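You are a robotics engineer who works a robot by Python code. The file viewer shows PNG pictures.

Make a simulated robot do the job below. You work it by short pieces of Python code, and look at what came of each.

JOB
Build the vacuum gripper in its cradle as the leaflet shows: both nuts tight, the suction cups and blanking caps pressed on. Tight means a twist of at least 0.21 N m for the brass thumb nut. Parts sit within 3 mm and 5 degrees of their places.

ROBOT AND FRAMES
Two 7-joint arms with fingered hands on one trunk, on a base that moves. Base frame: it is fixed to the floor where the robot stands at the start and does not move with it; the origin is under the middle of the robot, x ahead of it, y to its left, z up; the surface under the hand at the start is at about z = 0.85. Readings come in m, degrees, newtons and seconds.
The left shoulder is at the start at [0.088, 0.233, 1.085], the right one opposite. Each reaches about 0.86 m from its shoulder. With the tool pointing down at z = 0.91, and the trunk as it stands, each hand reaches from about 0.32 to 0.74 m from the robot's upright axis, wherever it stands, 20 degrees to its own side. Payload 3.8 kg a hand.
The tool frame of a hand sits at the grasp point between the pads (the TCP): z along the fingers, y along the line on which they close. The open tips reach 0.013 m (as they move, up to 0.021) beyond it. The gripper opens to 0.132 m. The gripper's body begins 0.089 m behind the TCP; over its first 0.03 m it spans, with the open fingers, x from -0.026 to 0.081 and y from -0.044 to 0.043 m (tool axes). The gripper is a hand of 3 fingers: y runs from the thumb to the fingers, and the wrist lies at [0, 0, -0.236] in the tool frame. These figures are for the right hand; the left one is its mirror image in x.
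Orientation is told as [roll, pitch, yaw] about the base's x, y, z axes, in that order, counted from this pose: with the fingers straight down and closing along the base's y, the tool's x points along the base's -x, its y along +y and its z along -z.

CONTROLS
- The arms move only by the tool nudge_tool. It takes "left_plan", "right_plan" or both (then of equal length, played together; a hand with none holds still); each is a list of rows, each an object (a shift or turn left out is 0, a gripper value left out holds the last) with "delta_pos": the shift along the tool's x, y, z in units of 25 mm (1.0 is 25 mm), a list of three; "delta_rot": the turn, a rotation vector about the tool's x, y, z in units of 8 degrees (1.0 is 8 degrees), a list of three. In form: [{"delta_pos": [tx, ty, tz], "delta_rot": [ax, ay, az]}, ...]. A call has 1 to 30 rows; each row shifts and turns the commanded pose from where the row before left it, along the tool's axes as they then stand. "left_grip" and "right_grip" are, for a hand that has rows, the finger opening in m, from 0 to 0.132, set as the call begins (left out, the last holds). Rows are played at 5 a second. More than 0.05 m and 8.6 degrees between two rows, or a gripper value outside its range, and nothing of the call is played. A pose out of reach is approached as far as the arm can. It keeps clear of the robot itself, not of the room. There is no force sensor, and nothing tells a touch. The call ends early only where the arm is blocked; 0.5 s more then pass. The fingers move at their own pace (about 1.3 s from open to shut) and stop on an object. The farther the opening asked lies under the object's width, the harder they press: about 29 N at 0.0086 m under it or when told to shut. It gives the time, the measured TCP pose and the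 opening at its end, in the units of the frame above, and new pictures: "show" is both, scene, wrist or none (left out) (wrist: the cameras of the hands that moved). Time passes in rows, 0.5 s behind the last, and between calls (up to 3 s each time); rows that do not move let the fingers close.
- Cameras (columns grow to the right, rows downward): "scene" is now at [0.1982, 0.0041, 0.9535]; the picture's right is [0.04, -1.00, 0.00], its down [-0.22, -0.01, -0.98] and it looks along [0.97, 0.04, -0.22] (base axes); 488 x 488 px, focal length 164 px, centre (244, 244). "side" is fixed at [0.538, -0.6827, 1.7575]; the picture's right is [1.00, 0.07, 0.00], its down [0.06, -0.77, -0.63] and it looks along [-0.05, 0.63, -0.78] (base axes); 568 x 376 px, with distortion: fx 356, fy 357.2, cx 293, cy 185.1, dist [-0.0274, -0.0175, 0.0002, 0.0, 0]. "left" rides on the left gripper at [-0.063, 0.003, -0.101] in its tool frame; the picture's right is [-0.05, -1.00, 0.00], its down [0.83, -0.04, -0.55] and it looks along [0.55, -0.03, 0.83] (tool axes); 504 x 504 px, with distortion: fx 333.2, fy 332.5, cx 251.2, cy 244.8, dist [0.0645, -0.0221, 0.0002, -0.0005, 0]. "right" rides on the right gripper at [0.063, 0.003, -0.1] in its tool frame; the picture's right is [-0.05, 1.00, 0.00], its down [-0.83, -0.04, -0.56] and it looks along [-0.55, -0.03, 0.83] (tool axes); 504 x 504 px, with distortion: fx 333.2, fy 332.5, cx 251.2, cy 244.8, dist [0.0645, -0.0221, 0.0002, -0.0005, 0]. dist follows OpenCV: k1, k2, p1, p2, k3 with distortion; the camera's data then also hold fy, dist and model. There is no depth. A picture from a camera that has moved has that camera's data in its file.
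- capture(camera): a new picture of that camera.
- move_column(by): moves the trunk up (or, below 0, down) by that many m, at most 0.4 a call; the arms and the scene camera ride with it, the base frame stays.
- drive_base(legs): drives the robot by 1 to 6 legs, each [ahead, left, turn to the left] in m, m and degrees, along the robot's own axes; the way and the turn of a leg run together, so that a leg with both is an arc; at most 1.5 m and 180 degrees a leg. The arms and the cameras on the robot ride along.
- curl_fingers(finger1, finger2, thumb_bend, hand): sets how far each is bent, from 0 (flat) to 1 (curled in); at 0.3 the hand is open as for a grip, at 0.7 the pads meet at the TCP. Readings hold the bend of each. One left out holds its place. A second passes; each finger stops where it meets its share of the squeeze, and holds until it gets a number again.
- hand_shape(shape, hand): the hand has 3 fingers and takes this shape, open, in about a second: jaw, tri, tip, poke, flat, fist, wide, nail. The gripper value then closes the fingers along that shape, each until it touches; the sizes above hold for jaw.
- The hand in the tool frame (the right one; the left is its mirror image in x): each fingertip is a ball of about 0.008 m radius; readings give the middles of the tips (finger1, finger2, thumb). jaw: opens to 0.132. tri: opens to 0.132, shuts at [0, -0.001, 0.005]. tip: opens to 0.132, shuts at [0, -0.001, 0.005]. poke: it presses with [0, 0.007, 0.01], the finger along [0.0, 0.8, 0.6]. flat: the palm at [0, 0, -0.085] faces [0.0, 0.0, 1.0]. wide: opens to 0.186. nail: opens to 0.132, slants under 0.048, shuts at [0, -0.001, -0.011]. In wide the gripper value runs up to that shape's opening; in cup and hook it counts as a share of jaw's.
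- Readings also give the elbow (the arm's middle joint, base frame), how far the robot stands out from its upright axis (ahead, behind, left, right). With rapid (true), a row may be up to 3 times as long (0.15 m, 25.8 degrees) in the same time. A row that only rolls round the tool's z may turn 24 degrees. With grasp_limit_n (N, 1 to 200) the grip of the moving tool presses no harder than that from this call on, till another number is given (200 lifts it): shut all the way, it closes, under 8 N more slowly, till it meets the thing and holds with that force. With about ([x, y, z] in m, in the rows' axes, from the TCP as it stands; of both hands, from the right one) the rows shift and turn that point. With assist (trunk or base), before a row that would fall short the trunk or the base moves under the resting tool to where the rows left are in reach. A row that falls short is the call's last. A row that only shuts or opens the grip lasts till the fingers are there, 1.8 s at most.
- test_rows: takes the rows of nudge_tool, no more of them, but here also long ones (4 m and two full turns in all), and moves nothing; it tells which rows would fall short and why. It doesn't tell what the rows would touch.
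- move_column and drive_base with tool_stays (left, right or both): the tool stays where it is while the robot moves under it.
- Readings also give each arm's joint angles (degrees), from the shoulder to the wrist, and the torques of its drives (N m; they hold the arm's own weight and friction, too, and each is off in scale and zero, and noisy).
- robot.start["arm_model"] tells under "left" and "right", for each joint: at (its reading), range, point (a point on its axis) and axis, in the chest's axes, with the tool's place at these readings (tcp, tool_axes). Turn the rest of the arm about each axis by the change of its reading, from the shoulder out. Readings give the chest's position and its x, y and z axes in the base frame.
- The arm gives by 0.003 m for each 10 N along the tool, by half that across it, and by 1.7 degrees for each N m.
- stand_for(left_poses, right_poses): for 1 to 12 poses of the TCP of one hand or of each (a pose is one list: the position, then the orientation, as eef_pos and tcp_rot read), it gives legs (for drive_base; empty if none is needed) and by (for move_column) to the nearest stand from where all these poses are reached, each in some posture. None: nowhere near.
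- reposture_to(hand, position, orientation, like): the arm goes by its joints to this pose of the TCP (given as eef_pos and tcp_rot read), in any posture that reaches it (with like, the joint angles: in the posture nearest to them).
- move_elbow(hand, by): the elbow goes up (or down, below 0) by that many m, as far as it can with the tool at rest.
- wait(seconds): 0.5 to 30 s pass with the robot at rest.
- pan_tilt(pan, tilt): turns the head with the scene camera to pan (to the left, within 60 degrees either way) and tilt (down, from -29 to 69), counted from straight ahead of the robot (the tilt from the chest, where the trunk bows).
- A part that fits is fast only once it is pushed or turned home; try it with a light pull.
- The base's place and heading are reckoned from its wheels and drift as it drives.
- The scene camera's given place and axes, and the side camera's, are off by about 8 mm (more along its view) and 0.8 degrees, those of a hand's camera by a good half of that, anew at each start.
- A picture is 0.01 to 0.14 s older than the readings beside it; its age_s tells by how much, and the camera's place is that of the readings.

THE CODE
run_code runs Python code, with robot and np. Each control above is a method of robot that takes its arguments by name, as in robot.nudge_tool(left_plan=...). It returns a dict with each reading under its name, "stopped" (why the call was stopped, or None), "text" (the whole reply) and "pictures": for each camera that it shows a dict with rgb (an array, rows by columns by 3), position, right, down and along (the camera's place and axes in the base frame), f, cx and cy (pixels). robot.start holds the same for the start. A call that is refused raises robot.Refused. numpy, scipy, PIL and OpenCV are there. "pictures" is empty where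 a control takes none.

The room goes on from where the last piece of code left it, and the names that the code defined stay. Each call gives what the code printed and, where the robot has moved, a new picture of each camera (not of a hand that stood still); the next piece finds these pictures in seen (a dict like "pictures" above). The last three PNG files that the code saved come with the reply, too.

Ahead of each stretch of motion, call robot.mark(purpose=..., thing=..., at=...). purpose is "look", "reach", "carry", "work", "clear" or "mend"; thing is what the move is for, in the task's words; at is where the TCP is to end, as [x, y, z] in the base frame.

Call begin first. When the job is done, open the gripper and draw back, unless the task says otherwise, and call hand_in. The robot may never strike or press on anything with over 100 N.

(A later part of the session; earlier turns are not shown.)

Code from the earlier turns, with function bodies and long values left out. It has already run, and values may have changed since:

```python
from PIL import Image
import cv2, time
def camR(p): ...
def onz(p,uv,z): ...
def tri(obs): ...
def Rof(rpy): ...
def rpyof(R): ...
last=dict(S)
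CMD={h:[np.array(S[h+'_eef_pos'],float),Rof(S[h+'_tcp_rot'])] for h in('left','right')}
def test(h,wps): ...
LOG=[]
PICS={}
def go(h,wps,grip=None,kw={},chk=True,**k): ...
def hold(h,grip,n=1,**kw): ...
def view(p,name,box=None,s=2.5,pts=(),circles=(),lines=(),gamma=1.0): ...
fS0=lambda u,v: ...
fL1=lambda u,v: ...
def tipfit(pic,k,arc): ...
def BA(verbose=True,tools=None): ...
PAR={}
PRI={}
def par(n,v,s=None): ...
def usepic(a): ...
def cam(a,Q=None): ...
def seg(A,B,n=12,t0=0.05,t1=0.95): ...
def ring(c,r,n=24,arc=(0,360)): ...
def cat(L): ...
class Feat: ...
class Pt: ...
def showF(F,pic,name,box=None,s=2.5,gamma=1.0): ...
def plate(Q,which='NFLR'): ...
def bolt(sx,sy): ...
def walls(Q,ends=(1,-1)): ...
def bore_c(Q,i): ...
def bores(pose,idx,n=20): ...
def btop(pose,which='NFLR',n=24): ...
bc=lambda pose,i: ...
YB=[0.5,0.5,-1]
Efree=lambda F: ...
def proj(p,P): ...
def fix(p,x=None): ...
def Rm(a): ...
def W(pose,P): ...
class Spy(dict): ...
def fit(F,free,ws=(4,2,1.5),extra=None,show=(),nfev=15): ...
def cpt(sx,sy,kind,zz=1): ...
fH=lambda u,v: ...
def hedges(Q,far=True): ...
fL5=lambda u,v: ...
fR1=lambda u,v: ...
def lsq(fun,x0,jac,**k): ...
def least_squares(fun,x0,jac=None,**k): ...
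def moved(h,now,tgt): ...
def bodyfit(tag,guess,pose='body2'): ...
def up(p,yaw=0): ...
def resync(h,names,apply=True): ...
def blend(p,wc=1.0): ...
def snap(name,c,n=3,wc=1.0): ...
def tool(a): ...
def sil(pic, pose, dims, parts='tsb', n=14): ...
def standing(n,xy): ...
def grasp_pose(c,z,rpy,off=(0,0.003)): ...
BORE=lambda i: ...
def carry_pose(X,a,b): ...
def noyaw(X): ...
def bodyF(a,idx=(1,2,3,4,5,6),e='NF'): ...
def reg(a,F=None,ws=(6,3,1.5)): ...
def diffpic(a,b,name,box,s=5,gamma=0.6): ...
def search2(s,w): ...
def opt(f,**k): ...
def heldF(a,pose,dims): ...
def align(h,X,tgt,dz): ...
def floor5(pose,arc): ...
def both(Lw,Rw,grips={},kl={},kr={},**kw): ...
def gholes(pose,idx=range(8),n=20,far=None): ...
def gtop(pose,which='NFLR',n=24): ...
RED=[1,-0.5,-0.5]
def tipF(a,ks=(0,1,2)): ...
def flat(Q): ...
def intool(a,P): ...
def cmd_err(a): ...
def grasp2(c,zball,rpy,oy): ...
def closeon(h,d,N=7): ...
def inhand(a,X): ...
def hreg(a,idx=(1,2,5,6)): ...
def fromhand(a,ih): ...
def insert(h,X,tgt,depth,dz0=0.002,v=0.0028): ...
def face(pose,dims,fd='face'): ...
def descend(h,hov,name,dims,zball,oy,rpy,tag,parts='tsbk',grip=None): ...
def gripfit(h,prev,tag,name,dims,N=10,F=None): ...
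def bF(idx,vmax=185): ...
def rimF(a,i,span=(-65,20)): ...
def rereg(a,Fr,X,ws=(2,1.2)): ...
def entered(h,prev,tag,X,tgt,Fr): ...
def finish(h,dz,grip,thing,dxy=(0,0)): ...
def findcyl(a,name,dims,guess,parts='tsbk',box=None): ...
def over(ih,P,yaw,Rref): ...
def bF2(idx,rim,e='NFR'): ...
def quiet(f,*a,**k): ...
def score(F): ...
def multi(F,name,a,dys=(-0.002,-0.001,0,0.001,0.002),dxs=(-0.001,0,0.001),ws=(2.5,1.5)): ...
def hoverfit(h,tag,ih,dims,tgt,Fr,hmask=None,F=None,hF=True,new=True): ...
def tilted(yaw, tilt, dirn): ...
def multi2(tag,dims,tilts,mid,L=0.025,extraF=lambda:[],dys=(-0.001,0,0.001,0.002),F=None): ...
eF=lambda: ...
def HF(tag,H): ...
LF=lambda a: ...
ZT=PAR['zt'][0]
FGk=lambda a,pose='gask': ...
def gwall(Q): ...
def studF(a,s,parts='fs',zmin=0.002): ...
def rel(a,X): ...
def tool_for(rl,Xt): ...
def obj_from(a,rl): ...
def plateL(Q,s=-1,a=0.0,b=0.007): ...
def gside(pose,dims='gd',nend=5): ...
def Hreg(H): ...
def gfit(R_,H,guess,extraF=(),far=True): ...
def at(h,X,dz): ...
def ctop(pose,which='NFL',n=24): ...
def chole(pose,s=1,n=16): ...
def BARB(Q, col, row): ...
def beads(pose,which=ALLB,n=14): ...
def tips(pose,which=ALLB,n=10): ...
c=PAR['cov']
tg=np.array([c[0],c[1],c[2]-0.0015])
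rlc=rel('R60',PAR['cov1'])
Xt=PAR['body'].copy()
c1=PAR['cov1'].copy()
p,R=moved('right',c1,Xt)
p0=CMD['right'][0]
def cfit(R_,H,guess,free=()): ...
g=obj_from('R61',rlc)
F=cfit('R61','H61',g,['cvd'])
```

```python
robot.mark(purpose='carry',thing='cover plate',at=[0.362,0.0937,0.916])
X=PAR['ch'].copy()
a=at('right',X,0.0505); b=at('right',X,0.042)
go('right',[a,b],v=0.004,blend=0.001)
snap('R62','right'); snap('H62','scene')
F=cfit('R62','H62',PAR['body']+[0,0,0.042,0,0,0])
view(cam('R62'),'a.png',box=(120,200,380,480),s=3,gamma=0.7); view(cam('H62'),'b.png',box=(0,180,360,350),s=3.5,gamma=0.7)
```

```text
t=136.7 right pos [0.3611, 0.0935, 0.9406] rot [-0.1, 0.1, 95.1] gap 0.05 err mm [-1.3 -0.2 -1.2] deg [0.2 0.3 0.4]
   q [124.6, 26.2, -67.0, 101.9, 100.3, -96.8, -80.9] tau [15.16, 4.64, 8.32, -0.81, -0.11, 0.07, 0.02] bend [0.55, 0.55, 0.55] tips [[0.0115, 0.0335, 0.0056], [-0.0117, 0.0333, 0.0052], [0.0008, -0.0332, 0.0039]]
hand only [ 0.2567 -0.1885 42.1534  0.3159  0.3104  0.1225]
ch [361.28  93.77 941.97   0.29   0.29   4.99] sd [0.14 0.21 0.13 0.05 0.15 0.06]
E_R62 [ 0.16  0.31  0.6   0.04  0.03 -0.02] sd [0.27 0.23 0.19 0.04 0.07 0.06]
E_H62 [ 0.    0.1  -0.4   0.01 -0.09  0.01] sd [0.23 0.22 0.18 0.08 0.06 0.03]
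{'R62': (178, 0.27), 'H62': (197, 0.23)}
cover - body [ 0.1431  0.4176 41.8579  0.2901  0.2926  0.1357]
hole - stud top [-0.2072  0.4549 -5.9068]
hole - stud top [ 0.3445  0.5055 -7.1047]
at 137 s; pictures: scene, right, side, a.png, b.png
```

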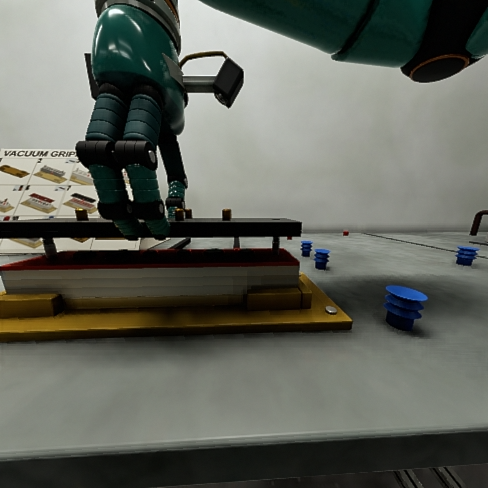

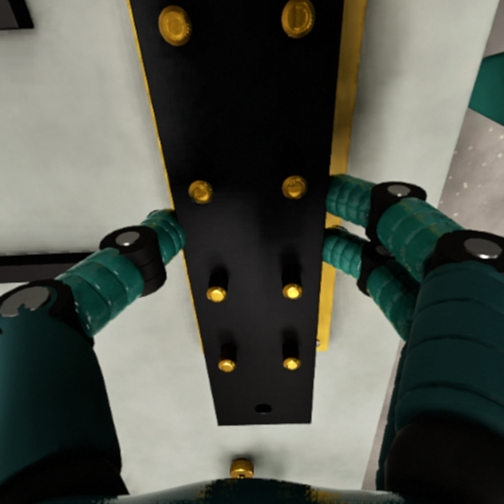

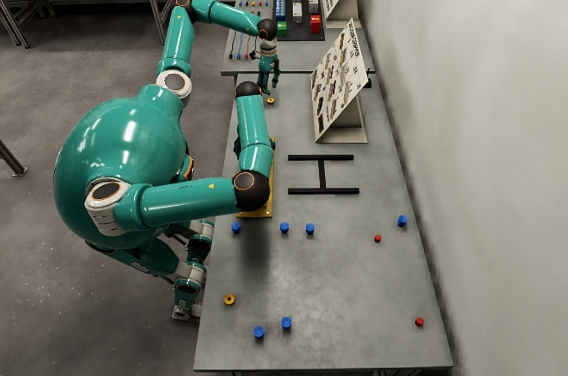

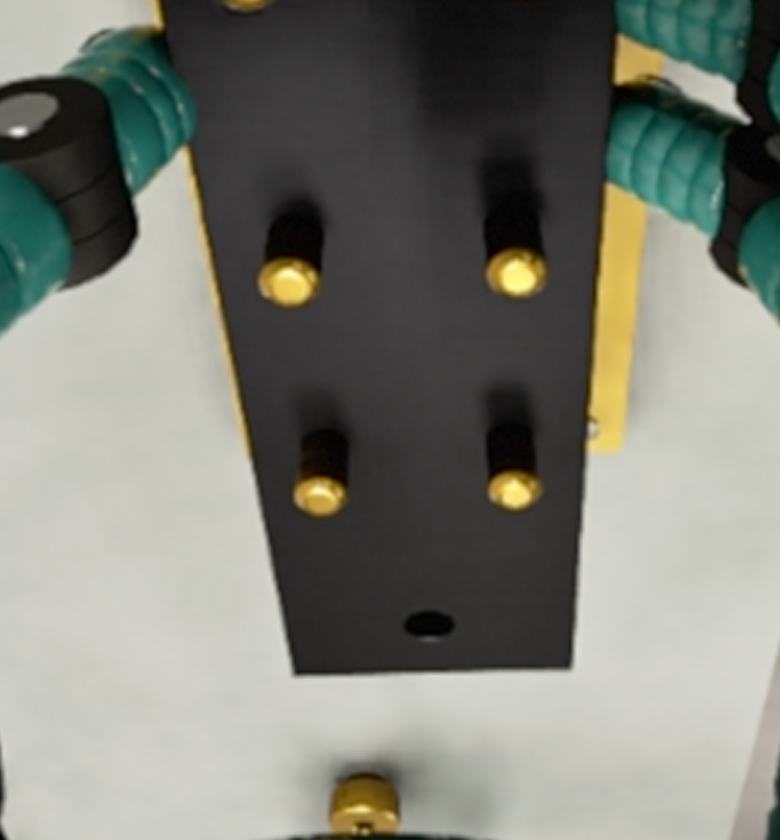

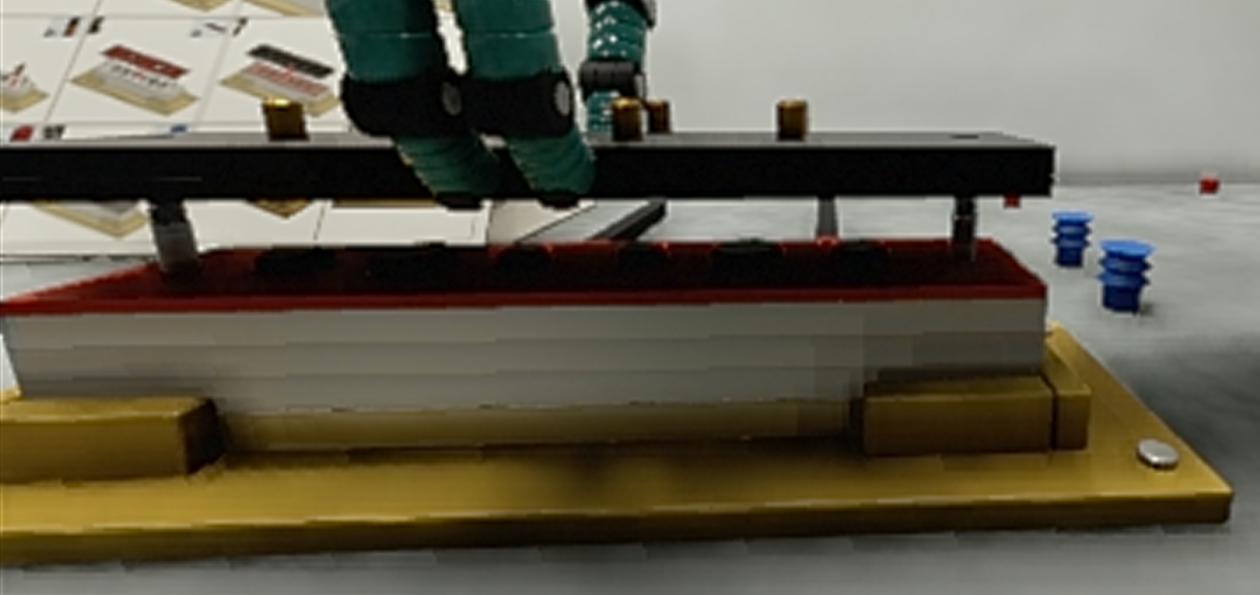

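```python
X=PAR['ch'].copy(); X[3:5]*=0.6; X[5]=PAR['body'][5]+0.3*(X[5]-PAR['body'][5]); X[:2]=PAR['body'][:2]+0.5*(X[:2]-PAR['body'][:2])
a=at('right',X,0.0155)
go('right',[a],v=0.007,vend=0.003)
snap('R63','right'); snap('H63','scene')
F=cfit('R63','H63',PAR['body']+[0,0,0.0165,0,0,0])
view(cam('R63'),'a.png',box=(120,200,380,480),s=3,gamma=0.7); view(cam('H63'),'b.png',box=(0,180,360,350),s=3.5,gamma=0.7)
```

```text
t=138.6 right pos [0.3618, 0.0953, 0.9287] rot [-0.4, -0.3, 95.1] gap 0.017 err mm [-0.5  1.8 13.2] deg [0.8 0.2 0.4]
   q [123.2, 25.9, -67.6, 102.9, 98.4, -95.8, -80.4] tau [14.03, 3.56, 6.56, -0.61, -0.14, 0.15, 0.03] bend [0.73, 0.73, 0.73] tips [[0.0123, 0.0057, -0.0015], [-0.0119, 0.005, -0.0007], [0.0002, 0.0007, -0.0048]]
STOPPED stopped in row 7 (right hand): the arm was blocked; the commanded pose is now the measured one 
 t: 138.6
left_eef_pos: [0.3634, 0.4821, 0.9251]
left_tcp_rot: [-0.1, -0.3, 150.1]
left_finger_gap: 0.0304
left_shape: jaw
left_bend: [0.6, 0.61, 0.61]
left_fingertips: [[-0.0114, 0.024, 0.0061], [0.0119, 0.0233, 0.005], [0.0002, -0.0245, 0.004]]
left_joint angles: [93.1, 123.9, -69.2, 115.9, -70.0, 82.0, 76.4]
left_joint torques: [3.1, 5.87, 7.81, -1.49, 0.05, 0.09, -0.05]
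left_elbow: [0.0717, 0.5365, 1.1917]
right_eef_pos: [0.3618, 0.0953, 0.9287]
right_tcp_rot: [-0.4, -0.3, 95.1]
right_finger_gap: 0.017
right_shape: jaw
right_bend: [0.73, 0.73, 0.73]
right_fingertips: [[0.0123, 0.0057, -0.0015], [-0.0119, 0.005, -0.0007], [0.0002, 0.0007, -0.0048]]
right_joint angles: [123.2, 25.9, -67.6, 102.9, 98.4, -95.8, -80.4]
right_joint torques: [14.03, 3.56, 6.56, -0.61, -0.14, 0.15, 0.03]
right_elbow: [0.4041, -0.1992, 1.1253]
right joints allow a turn about the tool's z of: [280.0, -90.0]
trunk travel left (down, up): [-0.375, 0.106]
robot x, y, heading: [0.0019, -0.0006, 0.1]
stands out: [0.47, 0.28, 0.609, 0.3]
chest position: [0.0427, 0.0008, 1.0743]
chest axes: [[0.8922, -0.0001, -0.4516], [0.0001, 1.0, 0.0], [0.4516, 0.0, 0.8922]]
head pan, tilt: [2.2, 12.7]
stopped in row 7 (right hand): the arm was blocked; the commanded pose is now the measured one
hand only [-0.2075 -0.6328 13.5536 -0.1114  1.3144  0.0808]
ch [360.8   93.83 913.14   0.04   1.3    4.95] sd [0.12 0.24 0.15 0.06 0.18 0.06]
E_R63 [-0.04  0.45  0.8  -0.1   0.03 -0.07] sd [0.25 0.25 0.21 0.06 0.07 0.07]
E_H63 [-0.02  0.23 -0.03  0.01  0.01  0.  ] sd [0.25 0.21 0.18 0.07 0.06 0.03]
{'R63': (127, 0.27), 'H63': (164, 0.26)}
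cover - body [-0.3425  0.479  13.0223  0.0443  1.2994  0.0915]
hole - stud top [ -0.8346   0.4475 -35.2468]
hole - stud top [ -0.4622   0.4795 -35.4297]
at 139 s; pictures: scene, right, side, a.png, b.png
```

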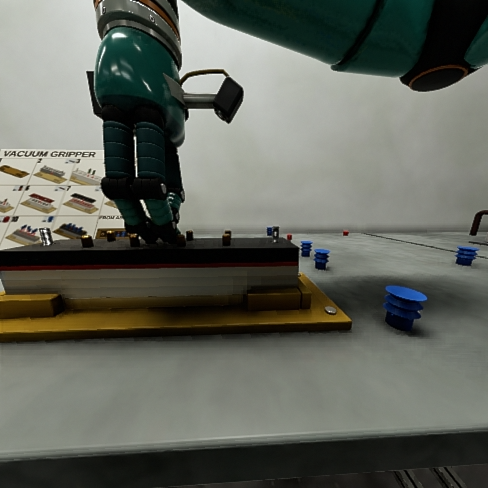

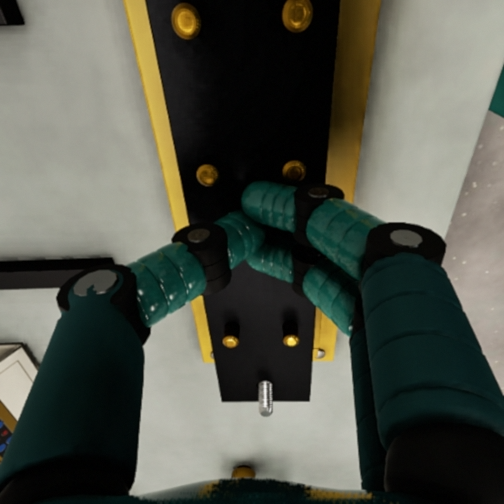

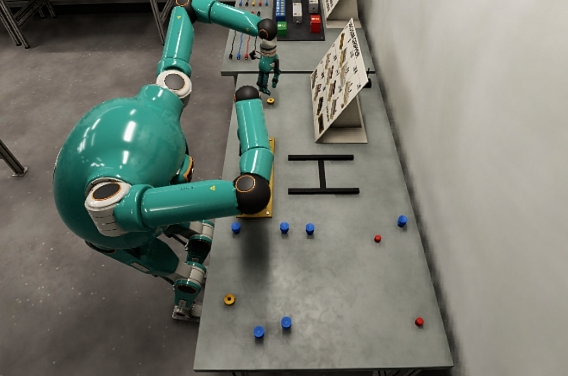

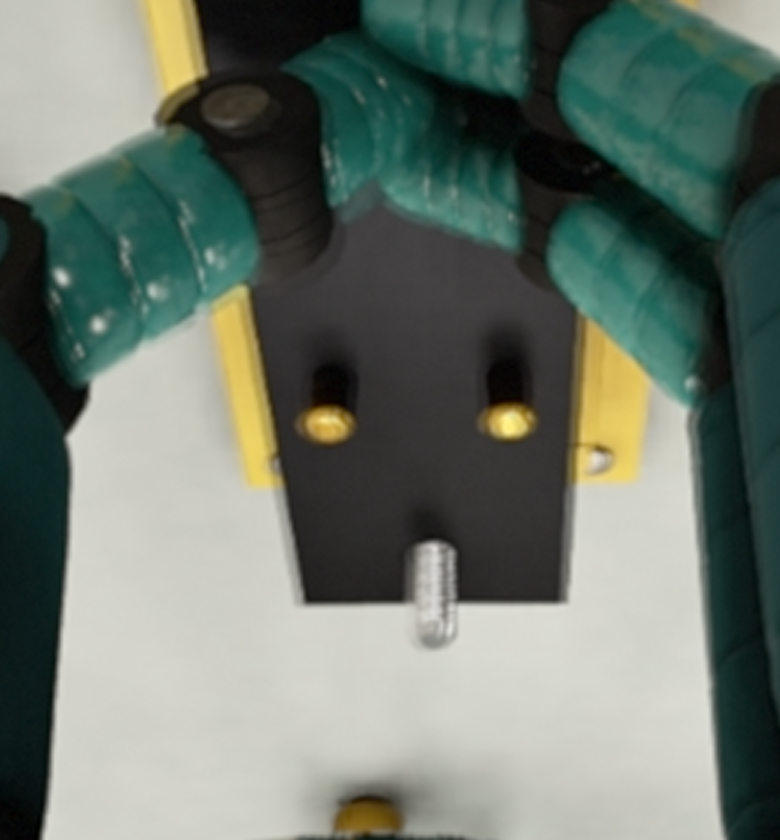

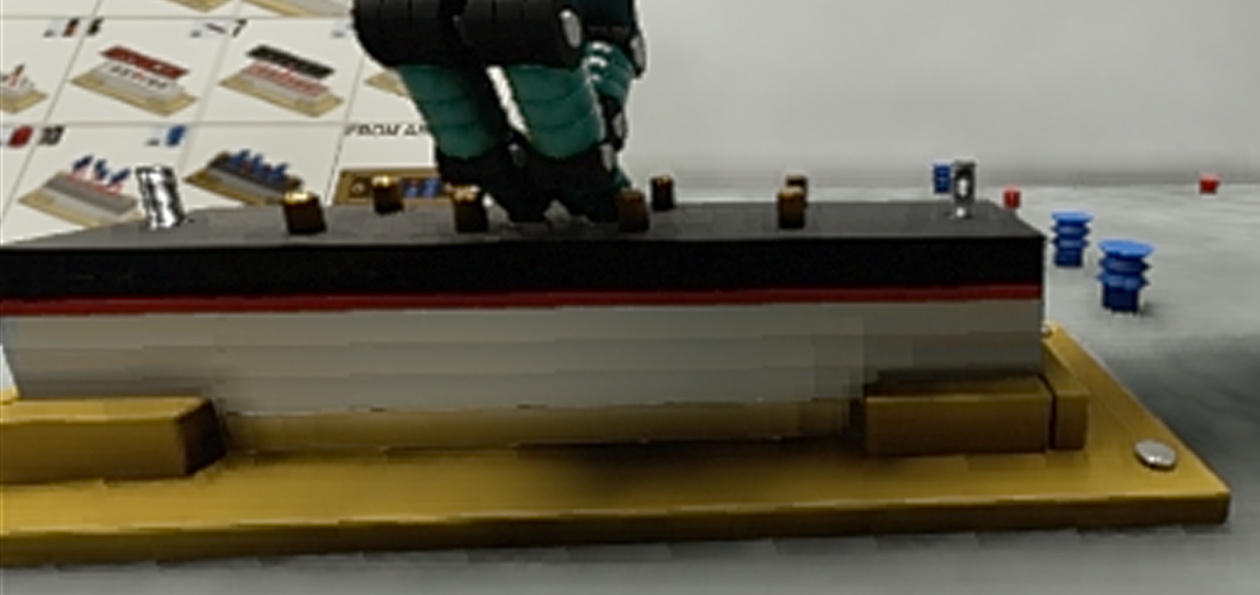

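```python
r=robot.capture(camera='right'); print({k:r[k] for k in r if k.startswith('right') or k in('t',)})
CMD['right']=[np.array(last['right_eef_pos']),Rof(last['right_tcp_rot'])]
for l in LOG[-60:]:
    if 0.045<l['right_finger_gap']<0.056 or 0.045<l['left_finger_gap']<0.056: print(l['t'],l['left_finger_gap'],l['right_finger_gap'],l['right_fingertips'])
snap('H64','scene')
view(cam('H64'),'b.png',box=(0,180,360,350),s=3.5,gamma=0.7)
view(cam('L48'),'a.png',box=(205,130,305,230),s=8,gamma=0.8)
view(cam('R61'),'c.png',box=(215,435,267,487),s=12,gamma=0.8)
```

```text
{}
109.2 0.0304 0.0502 [[0.012, 0.0316, -0.0101], [-0.0121, 0.0317, -0.0103], [0.0001, -0.0332, -0.0099]]
111.0 0.0304 0.0532 [[0.0129, 0.0346, -0.0065], [-0.012, 0.0364, -0.0059], [0.0, -0.0351, -0.0078]]
112.3 0.0304 0.0545 [[0.0124, 0.0357, -0.0059], [-0.012, 0.0364, -0.0059], [0.0003, -0.036, -0.0078]]
112.9 0.0304 0.0543 [[0.0121, 0.0335, -0.0064], [-0.0118, 0.0342, -0.0066], [0.0003, -0.036, -0.0078]]
113.6 0.0304 0.0507 [[0.0116, 0.0323, -0.0089], [-0.012, 0.0321, -0.0087], [-0.0004, -0.0348, -0.0088]]
115.1 0.0304 0.0495 [[0.0122, 0.032, -0.0106], [-0.0123, 0.0314, -0.0099], [0.0002, -0.0332, -0.0096]]
119.7 0.0304 0.0495 [[0.0122, 0.032, -0.0106], [-0.0125, 0.0317, -0.0096], [0.0002, -0.0332, -0.0096]]
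121.8 0.0304 0.0495 [[0.0122, 0.032, -0.0106], [-0.0125, 0.0317, -0.0096], [0.0002, -0.0332, -0.0096]]
123.5 0.0304 0.0495 [[0.0122, 0.032, -0.0106], [-0.0125, 0.0317, -0.0096], [0.0002, -0.0332, -0.0096]]
123.9 0.0304 0.0494 [[0.0122, 0.032, -0.0106], [-0.0125, 0.0317, -0.0096], [0.0002, -0.0332, -0.0096]]
132.3 0.0304 0.0501 [[0.0121, 0.0339, 0.0044], [-0.0117, 0.0333, 0.0052], [0.0008, -0.0332, 0.0039]]
135.3 0.0304 0.05 [[0.0115, 0.0335, 0.0056], [-0.0117, 0.0333, 0.0052], [0.0008, -0.0332, 0.0039]]
136.7 0.0304 0.05 [[0.0115, 0.0335, 0.0056], [-0.0117, 0.0333, 0.0052], [0.0008, -0.0332, 0.0039]]
at 139 s; pictures: b.png, a.png, c.png
```

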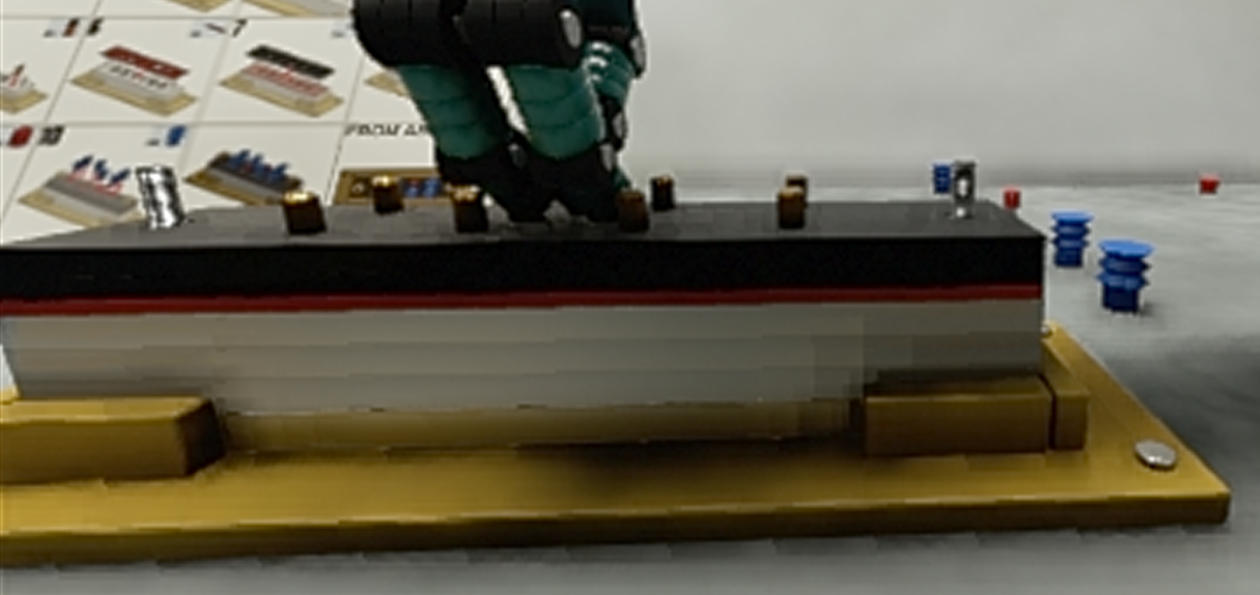

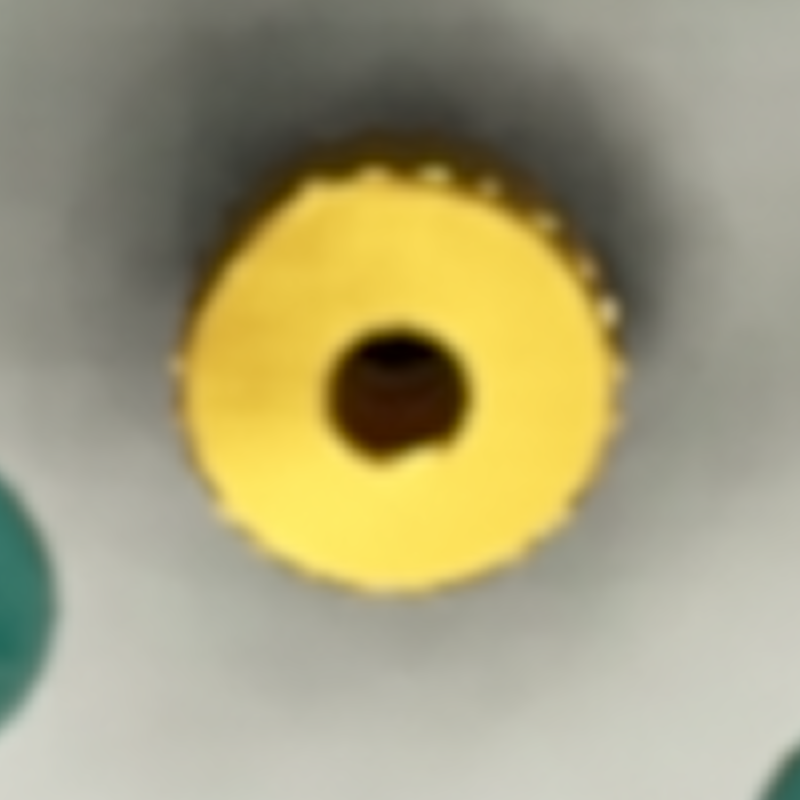

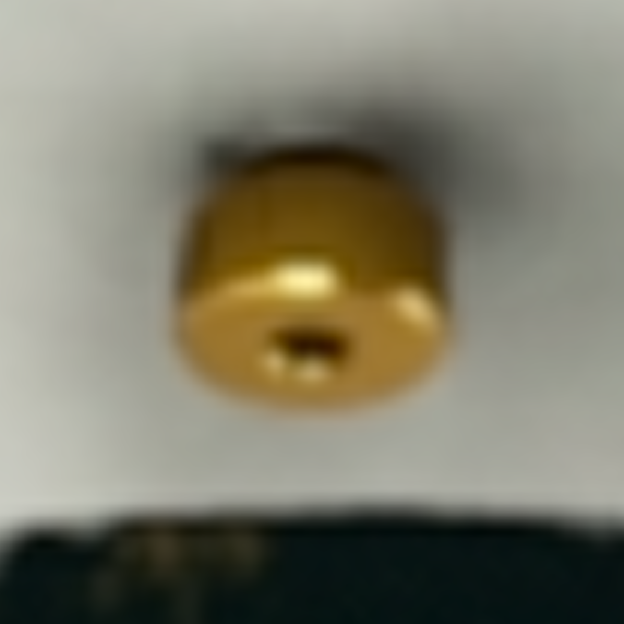

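```python
X,e=tri([(cam('L48'),(254.9,179.2)),(cam('R61'),(241.1,464.2)),(cam('S61'),(270.3,100.2))]); print(X,e)
X,e=tri([(cam('L48'),(254.9,179.2)),(cam('R61'),(241.1,464.2))]); print(X,e)
a=onz(cam('L48'),[(227,179),(283,179)],X[2]); print(np.linalg.norm(a[0]-a[1]))
a=onz(cam('L48'),[(245.8,179.3),(264,179.3)],X[2]); print(np.linalg.norm(a[0]-a[1]))
# pictures that show a nut
for nm,P in (('L',X),('R',PAR['lm_nut'])):
    L=[]
    for a in PICS:
        p=cam(a); d=(P-p['position'])@camR(p); 
        if d[2]>0.05 and np.hypot(d[0],d[1])/d[2]<1.2+(p['cam']=='scene'):
            uv=proj(p,P)
            if 10<uv[0]<p['rgb'].shape[1]-10 and 10<uv[1]<p['rgb'].shape[0]-10 and p['cam']!='side': L.append((round(float(p['f']/d[2])),a,np.round(uv)))
    print(nm,sorted(L,key=lambda x:-x[0])[:12])
```

```text
[0.3622 0.4823 0.8655] [array([-1.3, -0.5]), array([-0.1, -1.2]), array([ 0.1, -0.4])]
[0.3622 0.483  0.8665] [array([-0.2, -0.3]), array([-0.1,  0.1])]
0.028600430979462587
0.00930345270357478
L [(1953, 'L48', array([255., 179.])), (1020, 'R28', array([472., 443.])), (1008, 'R29', array([468., 437.])), (1006, 'L17', array([177., 281.])), (1003, 'L20', array([179., 281.])), (957, 'L14', array([414., 489.])), (927, 'L13', array([408., 474.])), (925, 'L13b', array([407., 473.])), (887, 'R21', array([485., 437.])), (884, 'R22', array([484., 435.])), (879, 'R20', array([482., 430.])), (844, 'R63', array([242., 489.]))]
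R [(784, 'R9', array([ 76., 162.])), (783, 'R1', array([ 77., 161.])), (783, 'R10', array([ 77., 162.])), (783, 'R13', array([ 77., 162.])), (781, 'R0', array([ 77., 162.])), (781, 'R6', array([ 78., 162.])), (781, 'R7', array([ 78., 162.])), (781, 'R8', array([ 78., 162.])), (625, 'L47', array([347., 434.])), (622, 'L46', array([347., 430.])), (616, 'L45', array([347., 426.])), (576, 'L44', array([339., 368.]))]
at 139 s; pictures: none, as the robot has not moved
```

```python
def crop(a,P,half=0.024,size=400,gamma=0.7,**k):
    p=cam(a); uv=proj(p,P); d=((np.array(P)-p['position'])@camR(p))[2]; hw=max(6,int(half*p['f']/d)); u=np.round(uv).astype(int)
    im=view(p,None,(u[0]-hw,u[1]-hw,u[0]+hw,u[1]+hw),size/(2*hw),gamma=gamma,**k); im=cv2.resize(im,(size,size)); cv2.putText(im,a,(5,20),0,0.7,(255,255,0),2); return im
def sheet(ims,name,cols=3):
    ims=list(ims); 
    while len(ims)%cols: ims.append(np.zeros_like(ims[0]))
    Image.fromarray(np.vstack([np.hstack(ims[i:i+cols]) for i in range(0,len(ims),cols)])).save(name)
NL=np.array([0.3622,0.483,0.860])
sheet([crop(a,NL) for a in('L17','L20','R28','R21','R62','R61')]+[crop(a,PAR['lm_nut']-[0,0,0.006]) for a in('R9','R0','S61')],'a.png')
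print(PAR['lm_nut'],ZT)
```

```text
[ 0.3502 -0.3439  0.8661] 0.8538446562326732
at 139 s; pictures: a.png
```

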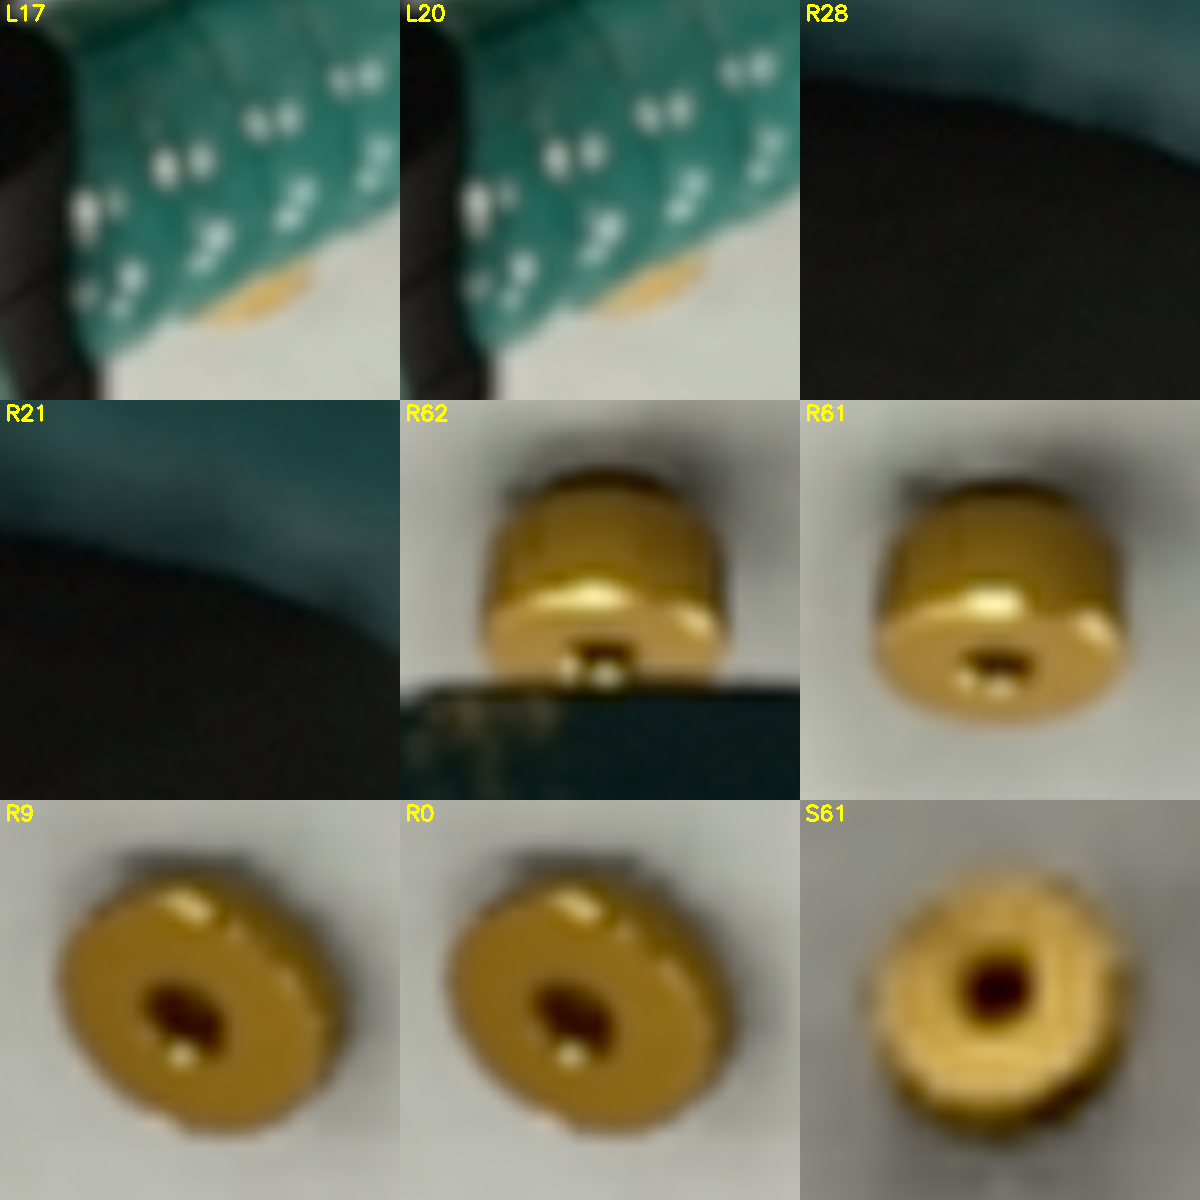

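```python
par('nut',[0.0143,0.013,0.014,0.0125],[.001,.002,.001,.002]); par('nh',[0.0045],[.001])
par('nL',[0.3622,0.483,ZT,0,0,0],[.02,.02,.0012,1e-5,1e-5,1e-5]); par('nR',[0.3502,-0.3439,ZT,0,0,0],[.02,.02,.001,1e-5,1e-5,1e-5])
def nhole(pose,n=16): return lambda Q:tuple(W(Q[pose],a) for a in ring([0,0,Q['nut'][1]],Q['nh'][0],n))
def nsil(a,pose,parts='tsb',n=18):
    f=sil(a,pose,'nut_',parts,n)
    return lambda Q:f({pose:Q[pose],'nut_':np.array([Q['nut'][0],Q['nut'][1],Q['nut'][2],Q['nut'][1]-0.0005])})
Fn=[Feat('L48',nsil('L48','nL','tb'),chan=YB),Feat('L48',nhole('nL')),Feat('L48',nsil('L48','nL','k')),Feat('R61',nsil('R61','nL','tsb'),chan=YB),Feat('R61',nsil('R61','nL','k')),Feat('R9',nsil('R9','nR','tb'),chan=YB),Feat('R9',nhole('nR',8)),Feat('S61',nsil('S61','nR','tb',8),chan=YB)]
fit(Fn,['nut','nh','nL','nR'],ws=(3,2,1.5),show=True)
ims=[]
for a,n in(('L48','nL'),('R61','nL'),('R9','nR')):
    u=proj(cam(a),PAR[n][:3]+[0,0,0.006]).astype(int); hw=40 if a=='L48' else 20
    ims.append(showF(Fn,a,None,(u[0]-hw,u[1]-hw,u[0]+hw,u[1]+hw),200/hw,gamma=0.7))
sheet(ims,'a.png')
```

```text
nut [11.76 10.48 13.61 12.5 ] sd [0.1  0.22 0.05 2.  ]
nh [4.58] sd [0.07]
nL [362.85 482.58 855.29   0.    -0.     0.  ] sd [0.06 0.05 0.19 0.   0.   0.  ]
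nR [ 350.34 -342.94  853.95    0.      0.     -0.  ] sd [0.2  0.28 0.51 0.   0.   0.  ]
{'L48': (66, 0.22), 'R61': (73, 0.31), 'R9': (44, 0.29), 'S61': (16, 0.42)}
at 139 s; pictures: a.png
```

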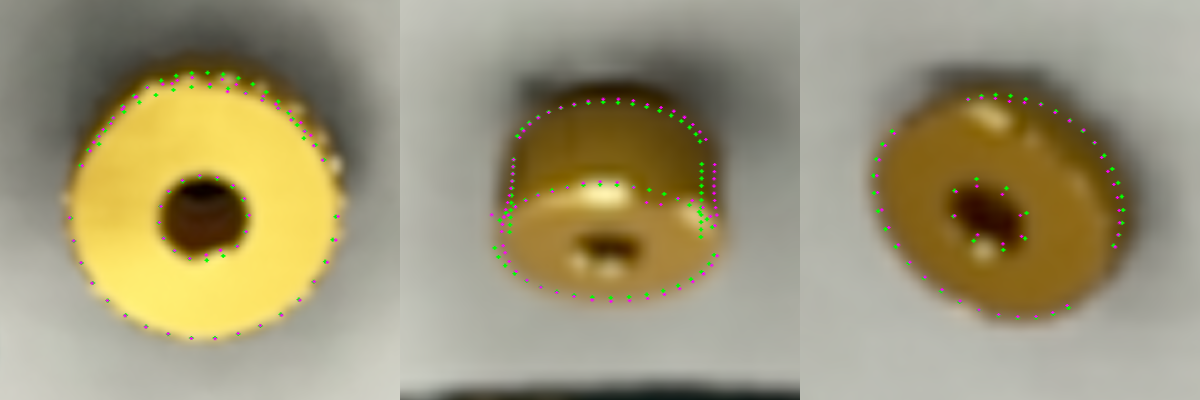

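```python
par('nut',[0.0141,0.0125,0.0138,0.0125],[.0004,.002,.0004,.002])
par('nL',[0.3628,0.4826,ZT,0,0,0],[.02,.02,.0012,1e-5,1e-5,1e-5])
Fn=[Feat('L48',nsil('L48','nL','t'),chan=YB),Feat('L48',nsil('L48','nL','b')),Feat('L48',nhole('nL')),Feat('R61',nsil('R61','nL','sb')),Feat('R61',nsil('R61','nL','t'),chan=YB),Feat('R9',nsil('R9','nR','t'),chan=YB),Feat('R9',nsil('R9','nR','b')),Feat('R9',nhole('nR',8))]
fit(Fn,['nut','nh','nL','nR'],ws=(1.5,1.5),show=True)
ims=[]
for a,n in(('L48','nL'),('R61','nL'),('R9','nR')):
    u=proj(cam(a),PAR[n][:3]+[0,0,0.006]).astype(int); hw=40 if a=='L48' else 20
    ims.append(showF(Fn,a,None,(u[0]-hw,u[1]-hw,u[0]+hw,u[1]+hw),200/hw,gamma=0.7))
sheet(ims,'a.png')
print(robot.start['arm_model']['left'].keys() if hasattr(robot.start['arm_model']['left'],'keys') else robot.start['arm_model']['left'])
for l in LOG:
    if l['t']<40: print(l['t'],l['left_finger_gap'],l['right_finger_gap'],l['right_fingertips'],l['right_eef_pos'])
```

```text
nut [13.73 12.28 13.71 12.5 ] sd [0.1  0.25 0.08 2.  ]
nh [4.57] sd [0.07]
nL [362.75 482.68 853.58   0.     0.     0.  ] sd [0.07 0.06 0.2  0.   0.   0.  ]
nR [ 349.35 -341.83  853.63    0.      0.     -0.  ] sd [0.37 0.56 0.96 0.   0.   0.  ]
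{'L48': (48, 0.14), 'R61': (56, 0.22), 'R9': (44, 0.28)}
dict_keys(['at', 'range', 'point', 'axis', 'slides', 'tcp', 'tool_axes'])
3.4 0.0797 0.1318 [[0.0126, 0.074, 0.0046], [-0.0111, 0.0736, 0.0051], [-0.0002, -0.0744, 0.0039]] [0.2797, -0.118, 1.1667]
5.3 0.0737 0.1318 [[0.0126, 0.074, 0.0046], [-0.0111, 0.0736, 0.0051], [-0.0002, -0.0744, 0.0039]] [0.2797, -0.1181, 1.1666]
7.0 0.0504 0.1318 [[0.0126, 0.074, 0.0046], [-0.0111, 0.0736, 0.0051], [-0.0002, -0.0744, 0.0039]] [0.2797, -0.118, 1.1667]
8.8 0.0499 0.1318 [[0.0126, 0.074, 0.0046], [-0.0111, 0.0736, 0.0051], [-0.0002, -0.0744, 0.0039]] [0.2807, -0.1177, 1.166]
11.8 0.05 0.1318 [[0.0126, 0.074, 0.0046], [-0.0111, 0.0736, 0.0051], [-0.0002, -0.0744, 0.0039]] [0.2802, -0.1178, 1.166]
12.6 0.05 0.1318 [[0.0126, 0.074, 0.0046], [-0.0111, 0.0736, 0.0051], [-0.0002, -0.0744, 0.0039]] [0.2802, -0.1178, 1.1659]
13.7 0.05 0.1318 [[0.0126, 0.074, 0.0046], [-0.0111, 0.0736, 0.0051], [-0.0002, -0.0744, 0.0039]] [0.2802, -0.1175, 1.166]
14.8 0.05 0.1318 [[0.0126, 0.074, 0.0046], [-0.0111, 0.0736, 0.0051], [-0.0002, -0.0744, 0.0039]] [0.2808, -0.1181, 1.1654]
16.8 0.0675 0.1318 [[0.0126, 0.074, 0.0046], [-0.0111, 0.0736, 0.0051], [-0.0002, -0.0744, 0.0039]] [0.2806, -0.1185, 1.1653]
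19.6 0.0675 0.1318 [[0.0126, 0.074, 0.0046], [-0.0111, 0.0736, 0.0051], [-0.0002, -0.0744, 0.0039]] [0.2796, -0.1197, 1.1664]
21.2 0.0332 0.1318 [[0.0126, 0.074, 0.0046], [-0.0111, 0.0736, 0.0051], [-0.0002, -0.0744, 0.0039]] [0.2801, -0.1195, 1.1665]
21.8 0.0335 0.1318 [[0.0126, 0.074, 0.0046], [-0.0111, 0.0736, 0.0051], [-0.0002, -0.0744, 0.0039]] [0.28, -0.1195, 1.1665]
23.6 0.0048 0.1318 [[0.0126, 0.074, 0.0046], [-0.0111, 0.0736, 0.0051], [-0.0002, -0.0744, 0.0039]] [0.28, -0.1195, 1.1665]
26.6 0.0048 0.1318 [[0.0126, 0.074, 0.0046], [-0.0111, 0.0736, 0.0051], [-0.0002, -0.0744, 0.0039]] [0.28, -0.1194, 1.1666]
27.8 0.0052 0.1318 [[0.0126, 0.074, 0.0046], [-0.0111, 0.0736, 0.0051], [-0.0002, -0.0744, 0.0039]] [0.28, -0.1195, 1.1665]
29.1 0.0048 0.1318 [[0.0126, 0.074, 0.0046], [-0.0111, 0.0736, 0.0051], [-0.0002, -0.0744, 0.0039]] [0.2796, -0.1197, 1.1665]
30.4 0.0334 0.1318 [[0.0126, 0.074, 0.0046], [-0.0111, 0.0736, 0.0051], [-0.0002, -0.0744, 0.0039]] [0.28, -0.1197, 1.1665]
33.7 0.0311 0.0372 [[0.0119, 0.0241, 0.0044], [-0.0116, 0.0253, 0.0044], [-0.0002, -0.0274, 0.0038]] [0.699, -0.2923, 0.9314]
35.1 0.0311 0.0372 [[0.0119, 0.0241, 0.0044], [-0.0116, 0.0253, 0.0044], [-0.0002, -0.0274, 0.0038]] [0.7089, -0.2965, 0.8847]
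36.8 0.0311 0.0003 [[0.0123, 0.008, 0.0057], [-0.0125, 0.0109, 0.0057], [-0.0002, -0.012, 0.0054]] [0.7065, -0.2969, 0.8851]
at 139 s; pictures: a.png
```

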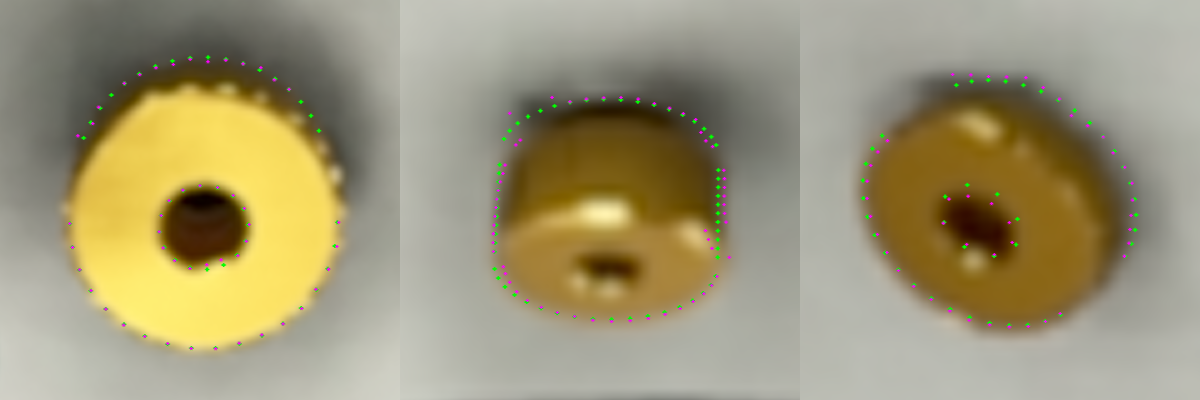

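```python
p0=CMD['right'][0].copy()
nR=PAR['nR']; nL=PAR['nL']
gR,RR=grasp2(nR,ZT+0.0093,[0,0,135],0.002); gL,RL=grasp2(nL,ZT+0.0093,[0,0,150],0.002)
print(test('right',[(p0+[0,0,0.04],[0,0,95]),([gR[0],-0.1,0.965],[0,0,115]),(gR+[0,0,0.03],RR),(gR,RR),([0.371,-0.024,0.97],[0,0,175])]))
print(test('right',[([0.371,-0.024,0.935],[0,0,95])]+[([0.371,-0.024,0.935],[0,0,y]) for y in(140,178,90,0,-90,-150)]))
print(test('left',[([0.351,0.211,0.97],[0,0,185]),([0.351,0.211,0.935],[0,0,185])]+[([0.351,0.211,0.935],[0,0,y]) for y in(90,0,-90,-140)]))
```

```text
right hand would fall short: row 3 (row 3: joint 7 at its end (1 is at the shoulder); short by 0.013 m and 1.0 degrees; another posture of the arm reaches the last pose; with assist the robot looks for a place from which the rows are in reach)
right fingertips at the last pose, as now bent (base frame): [[0.382, -0.03, 0.965], [0.358, -0.027, 0.965], [0.371, -0.019, 0.967]]
every row is in reach
right fingertips at the last pose, as now bent (base frame): [[0.384, -0.023, 0.93], [0.362, -0.034, 0.93], [0.368, -0.02, 0.932]]
every row is in reach
left fingertips at the last pose, as now bent (base frame): [[0.36, 0.185, 0.928], [0.377, 0.201, 0.929], [0.337, 0.23, 0.931]]
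at 139 s; pictures: scene, side
```

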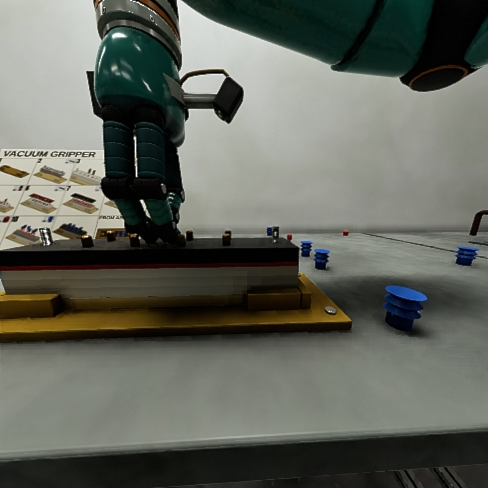

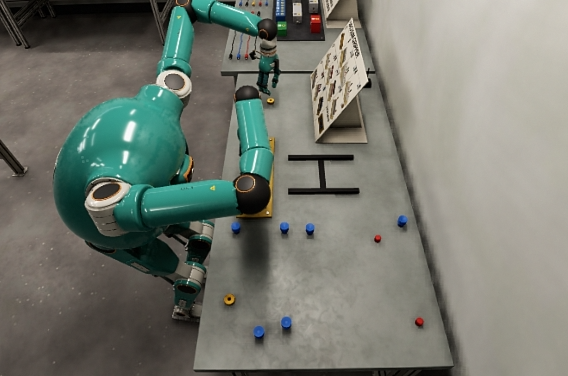

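```python
robot.mark(purpose='clear',thing='cover plate',at=[float(x) for x in p0+[0,0,0.03]])
go('right',[(p0+[0,-0.002,0.03],[0,0,95])],v=0.03,ease=1.0)
gR,RR=grasp2(nR,ZT+0.0093,[0,0,100],0.002)
robot.mark(purpose='reach',thing='brass thumb nuts',at=[float(x) for x in gR])
both([(gL+[0,0,0.012],RL)],[([0.362,0.03,0.975],[0,0,96]),([gR[0],gR[1]+0.02,0.95],RR),(gR+[0,0,0.012],RR)],grips={'left':0.046,'right':0.046},kl=dict(v=0.008,vend=0.004),kr=dict(v=0.045,vend=0.008))
snap('R65','right'); snap('L65','left'); snap('H65','scene'); snap('S65','side')
view(cam('R65'),'a.png',box=(150,130,370,310),s=4,gamma=0.7); view(cam('L65'),'b.png',box=(150,130,370,310),s=4,gamma=0.7); view(cam('H65'),'c.png',box=(0,180,360,350),s=3.5,gamma=0.7)
```

```text
t=140.1 right pos [0.3613, 0.0939, 0.9575] rot [-0.5, 0.1, 95.1] gap 0.0001 err mm [-0.5  0.6 -1.2] deg [-0.1 -0.5  0.1]
   q [125.5, 26.2, -65.3, 101.4, 101.3, -98.5, -80.9] tau [14.16, 3.96, 7.02, -1.17, 0.01, -0.05, -0.07] bend [0.73, 0.73, 0.74] tips [[0.0126, 0.0014, 0.0028], [-0.0117, 0.0018, 0.0026], [0.0002, 0.0009, 0.0003]]
t=143.4 left pos [0.3652, 0.4828, 0.8791] rot [-0.1, -0.2, 150.1] gap 0.0441 err mm [ 1.4 -1.6 -0.7] deg [0.2 0.1 0.1]
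   q [88.8, 121.9, -73.8, 116.8, -73.5, 73.7, 76.9] tau [3.18, 6.09, 7.55, -0.92, 0.0, -0.02, 0.01] bend [0.56, 0.56, 0.57] tips [[-0.0124, 0.0304, 0.0066], [0.0128, 0.0305, 0.0055], [-0.0001, -0.0321, 0.0045]]
t=143.4 right pos [0.3519, -0.3422, 0.8773] rot [-0.4, 0.1, 99.9] gap 0.0456 err mm [ 0.6 -0.7 -2.5] deg [-0.  -0.4 -0.1]
   q [78.4, 111.6, -51.8, 135.8, 102.6, -77.0, -141.3] tau [4.72, 7.3, 5.31, -1.35, -0.2, 0.03, 0.05] bend [0.56, 0.56, 0.56] tips [[0.0121, 0.0313, 0.0052], [-0.0114, 0.0306, 0.0049], [0.0004, -0.0313, 0.0047]]
at 143 s; pictures: scene, right, left, side, a.png, b.png, c.png
```

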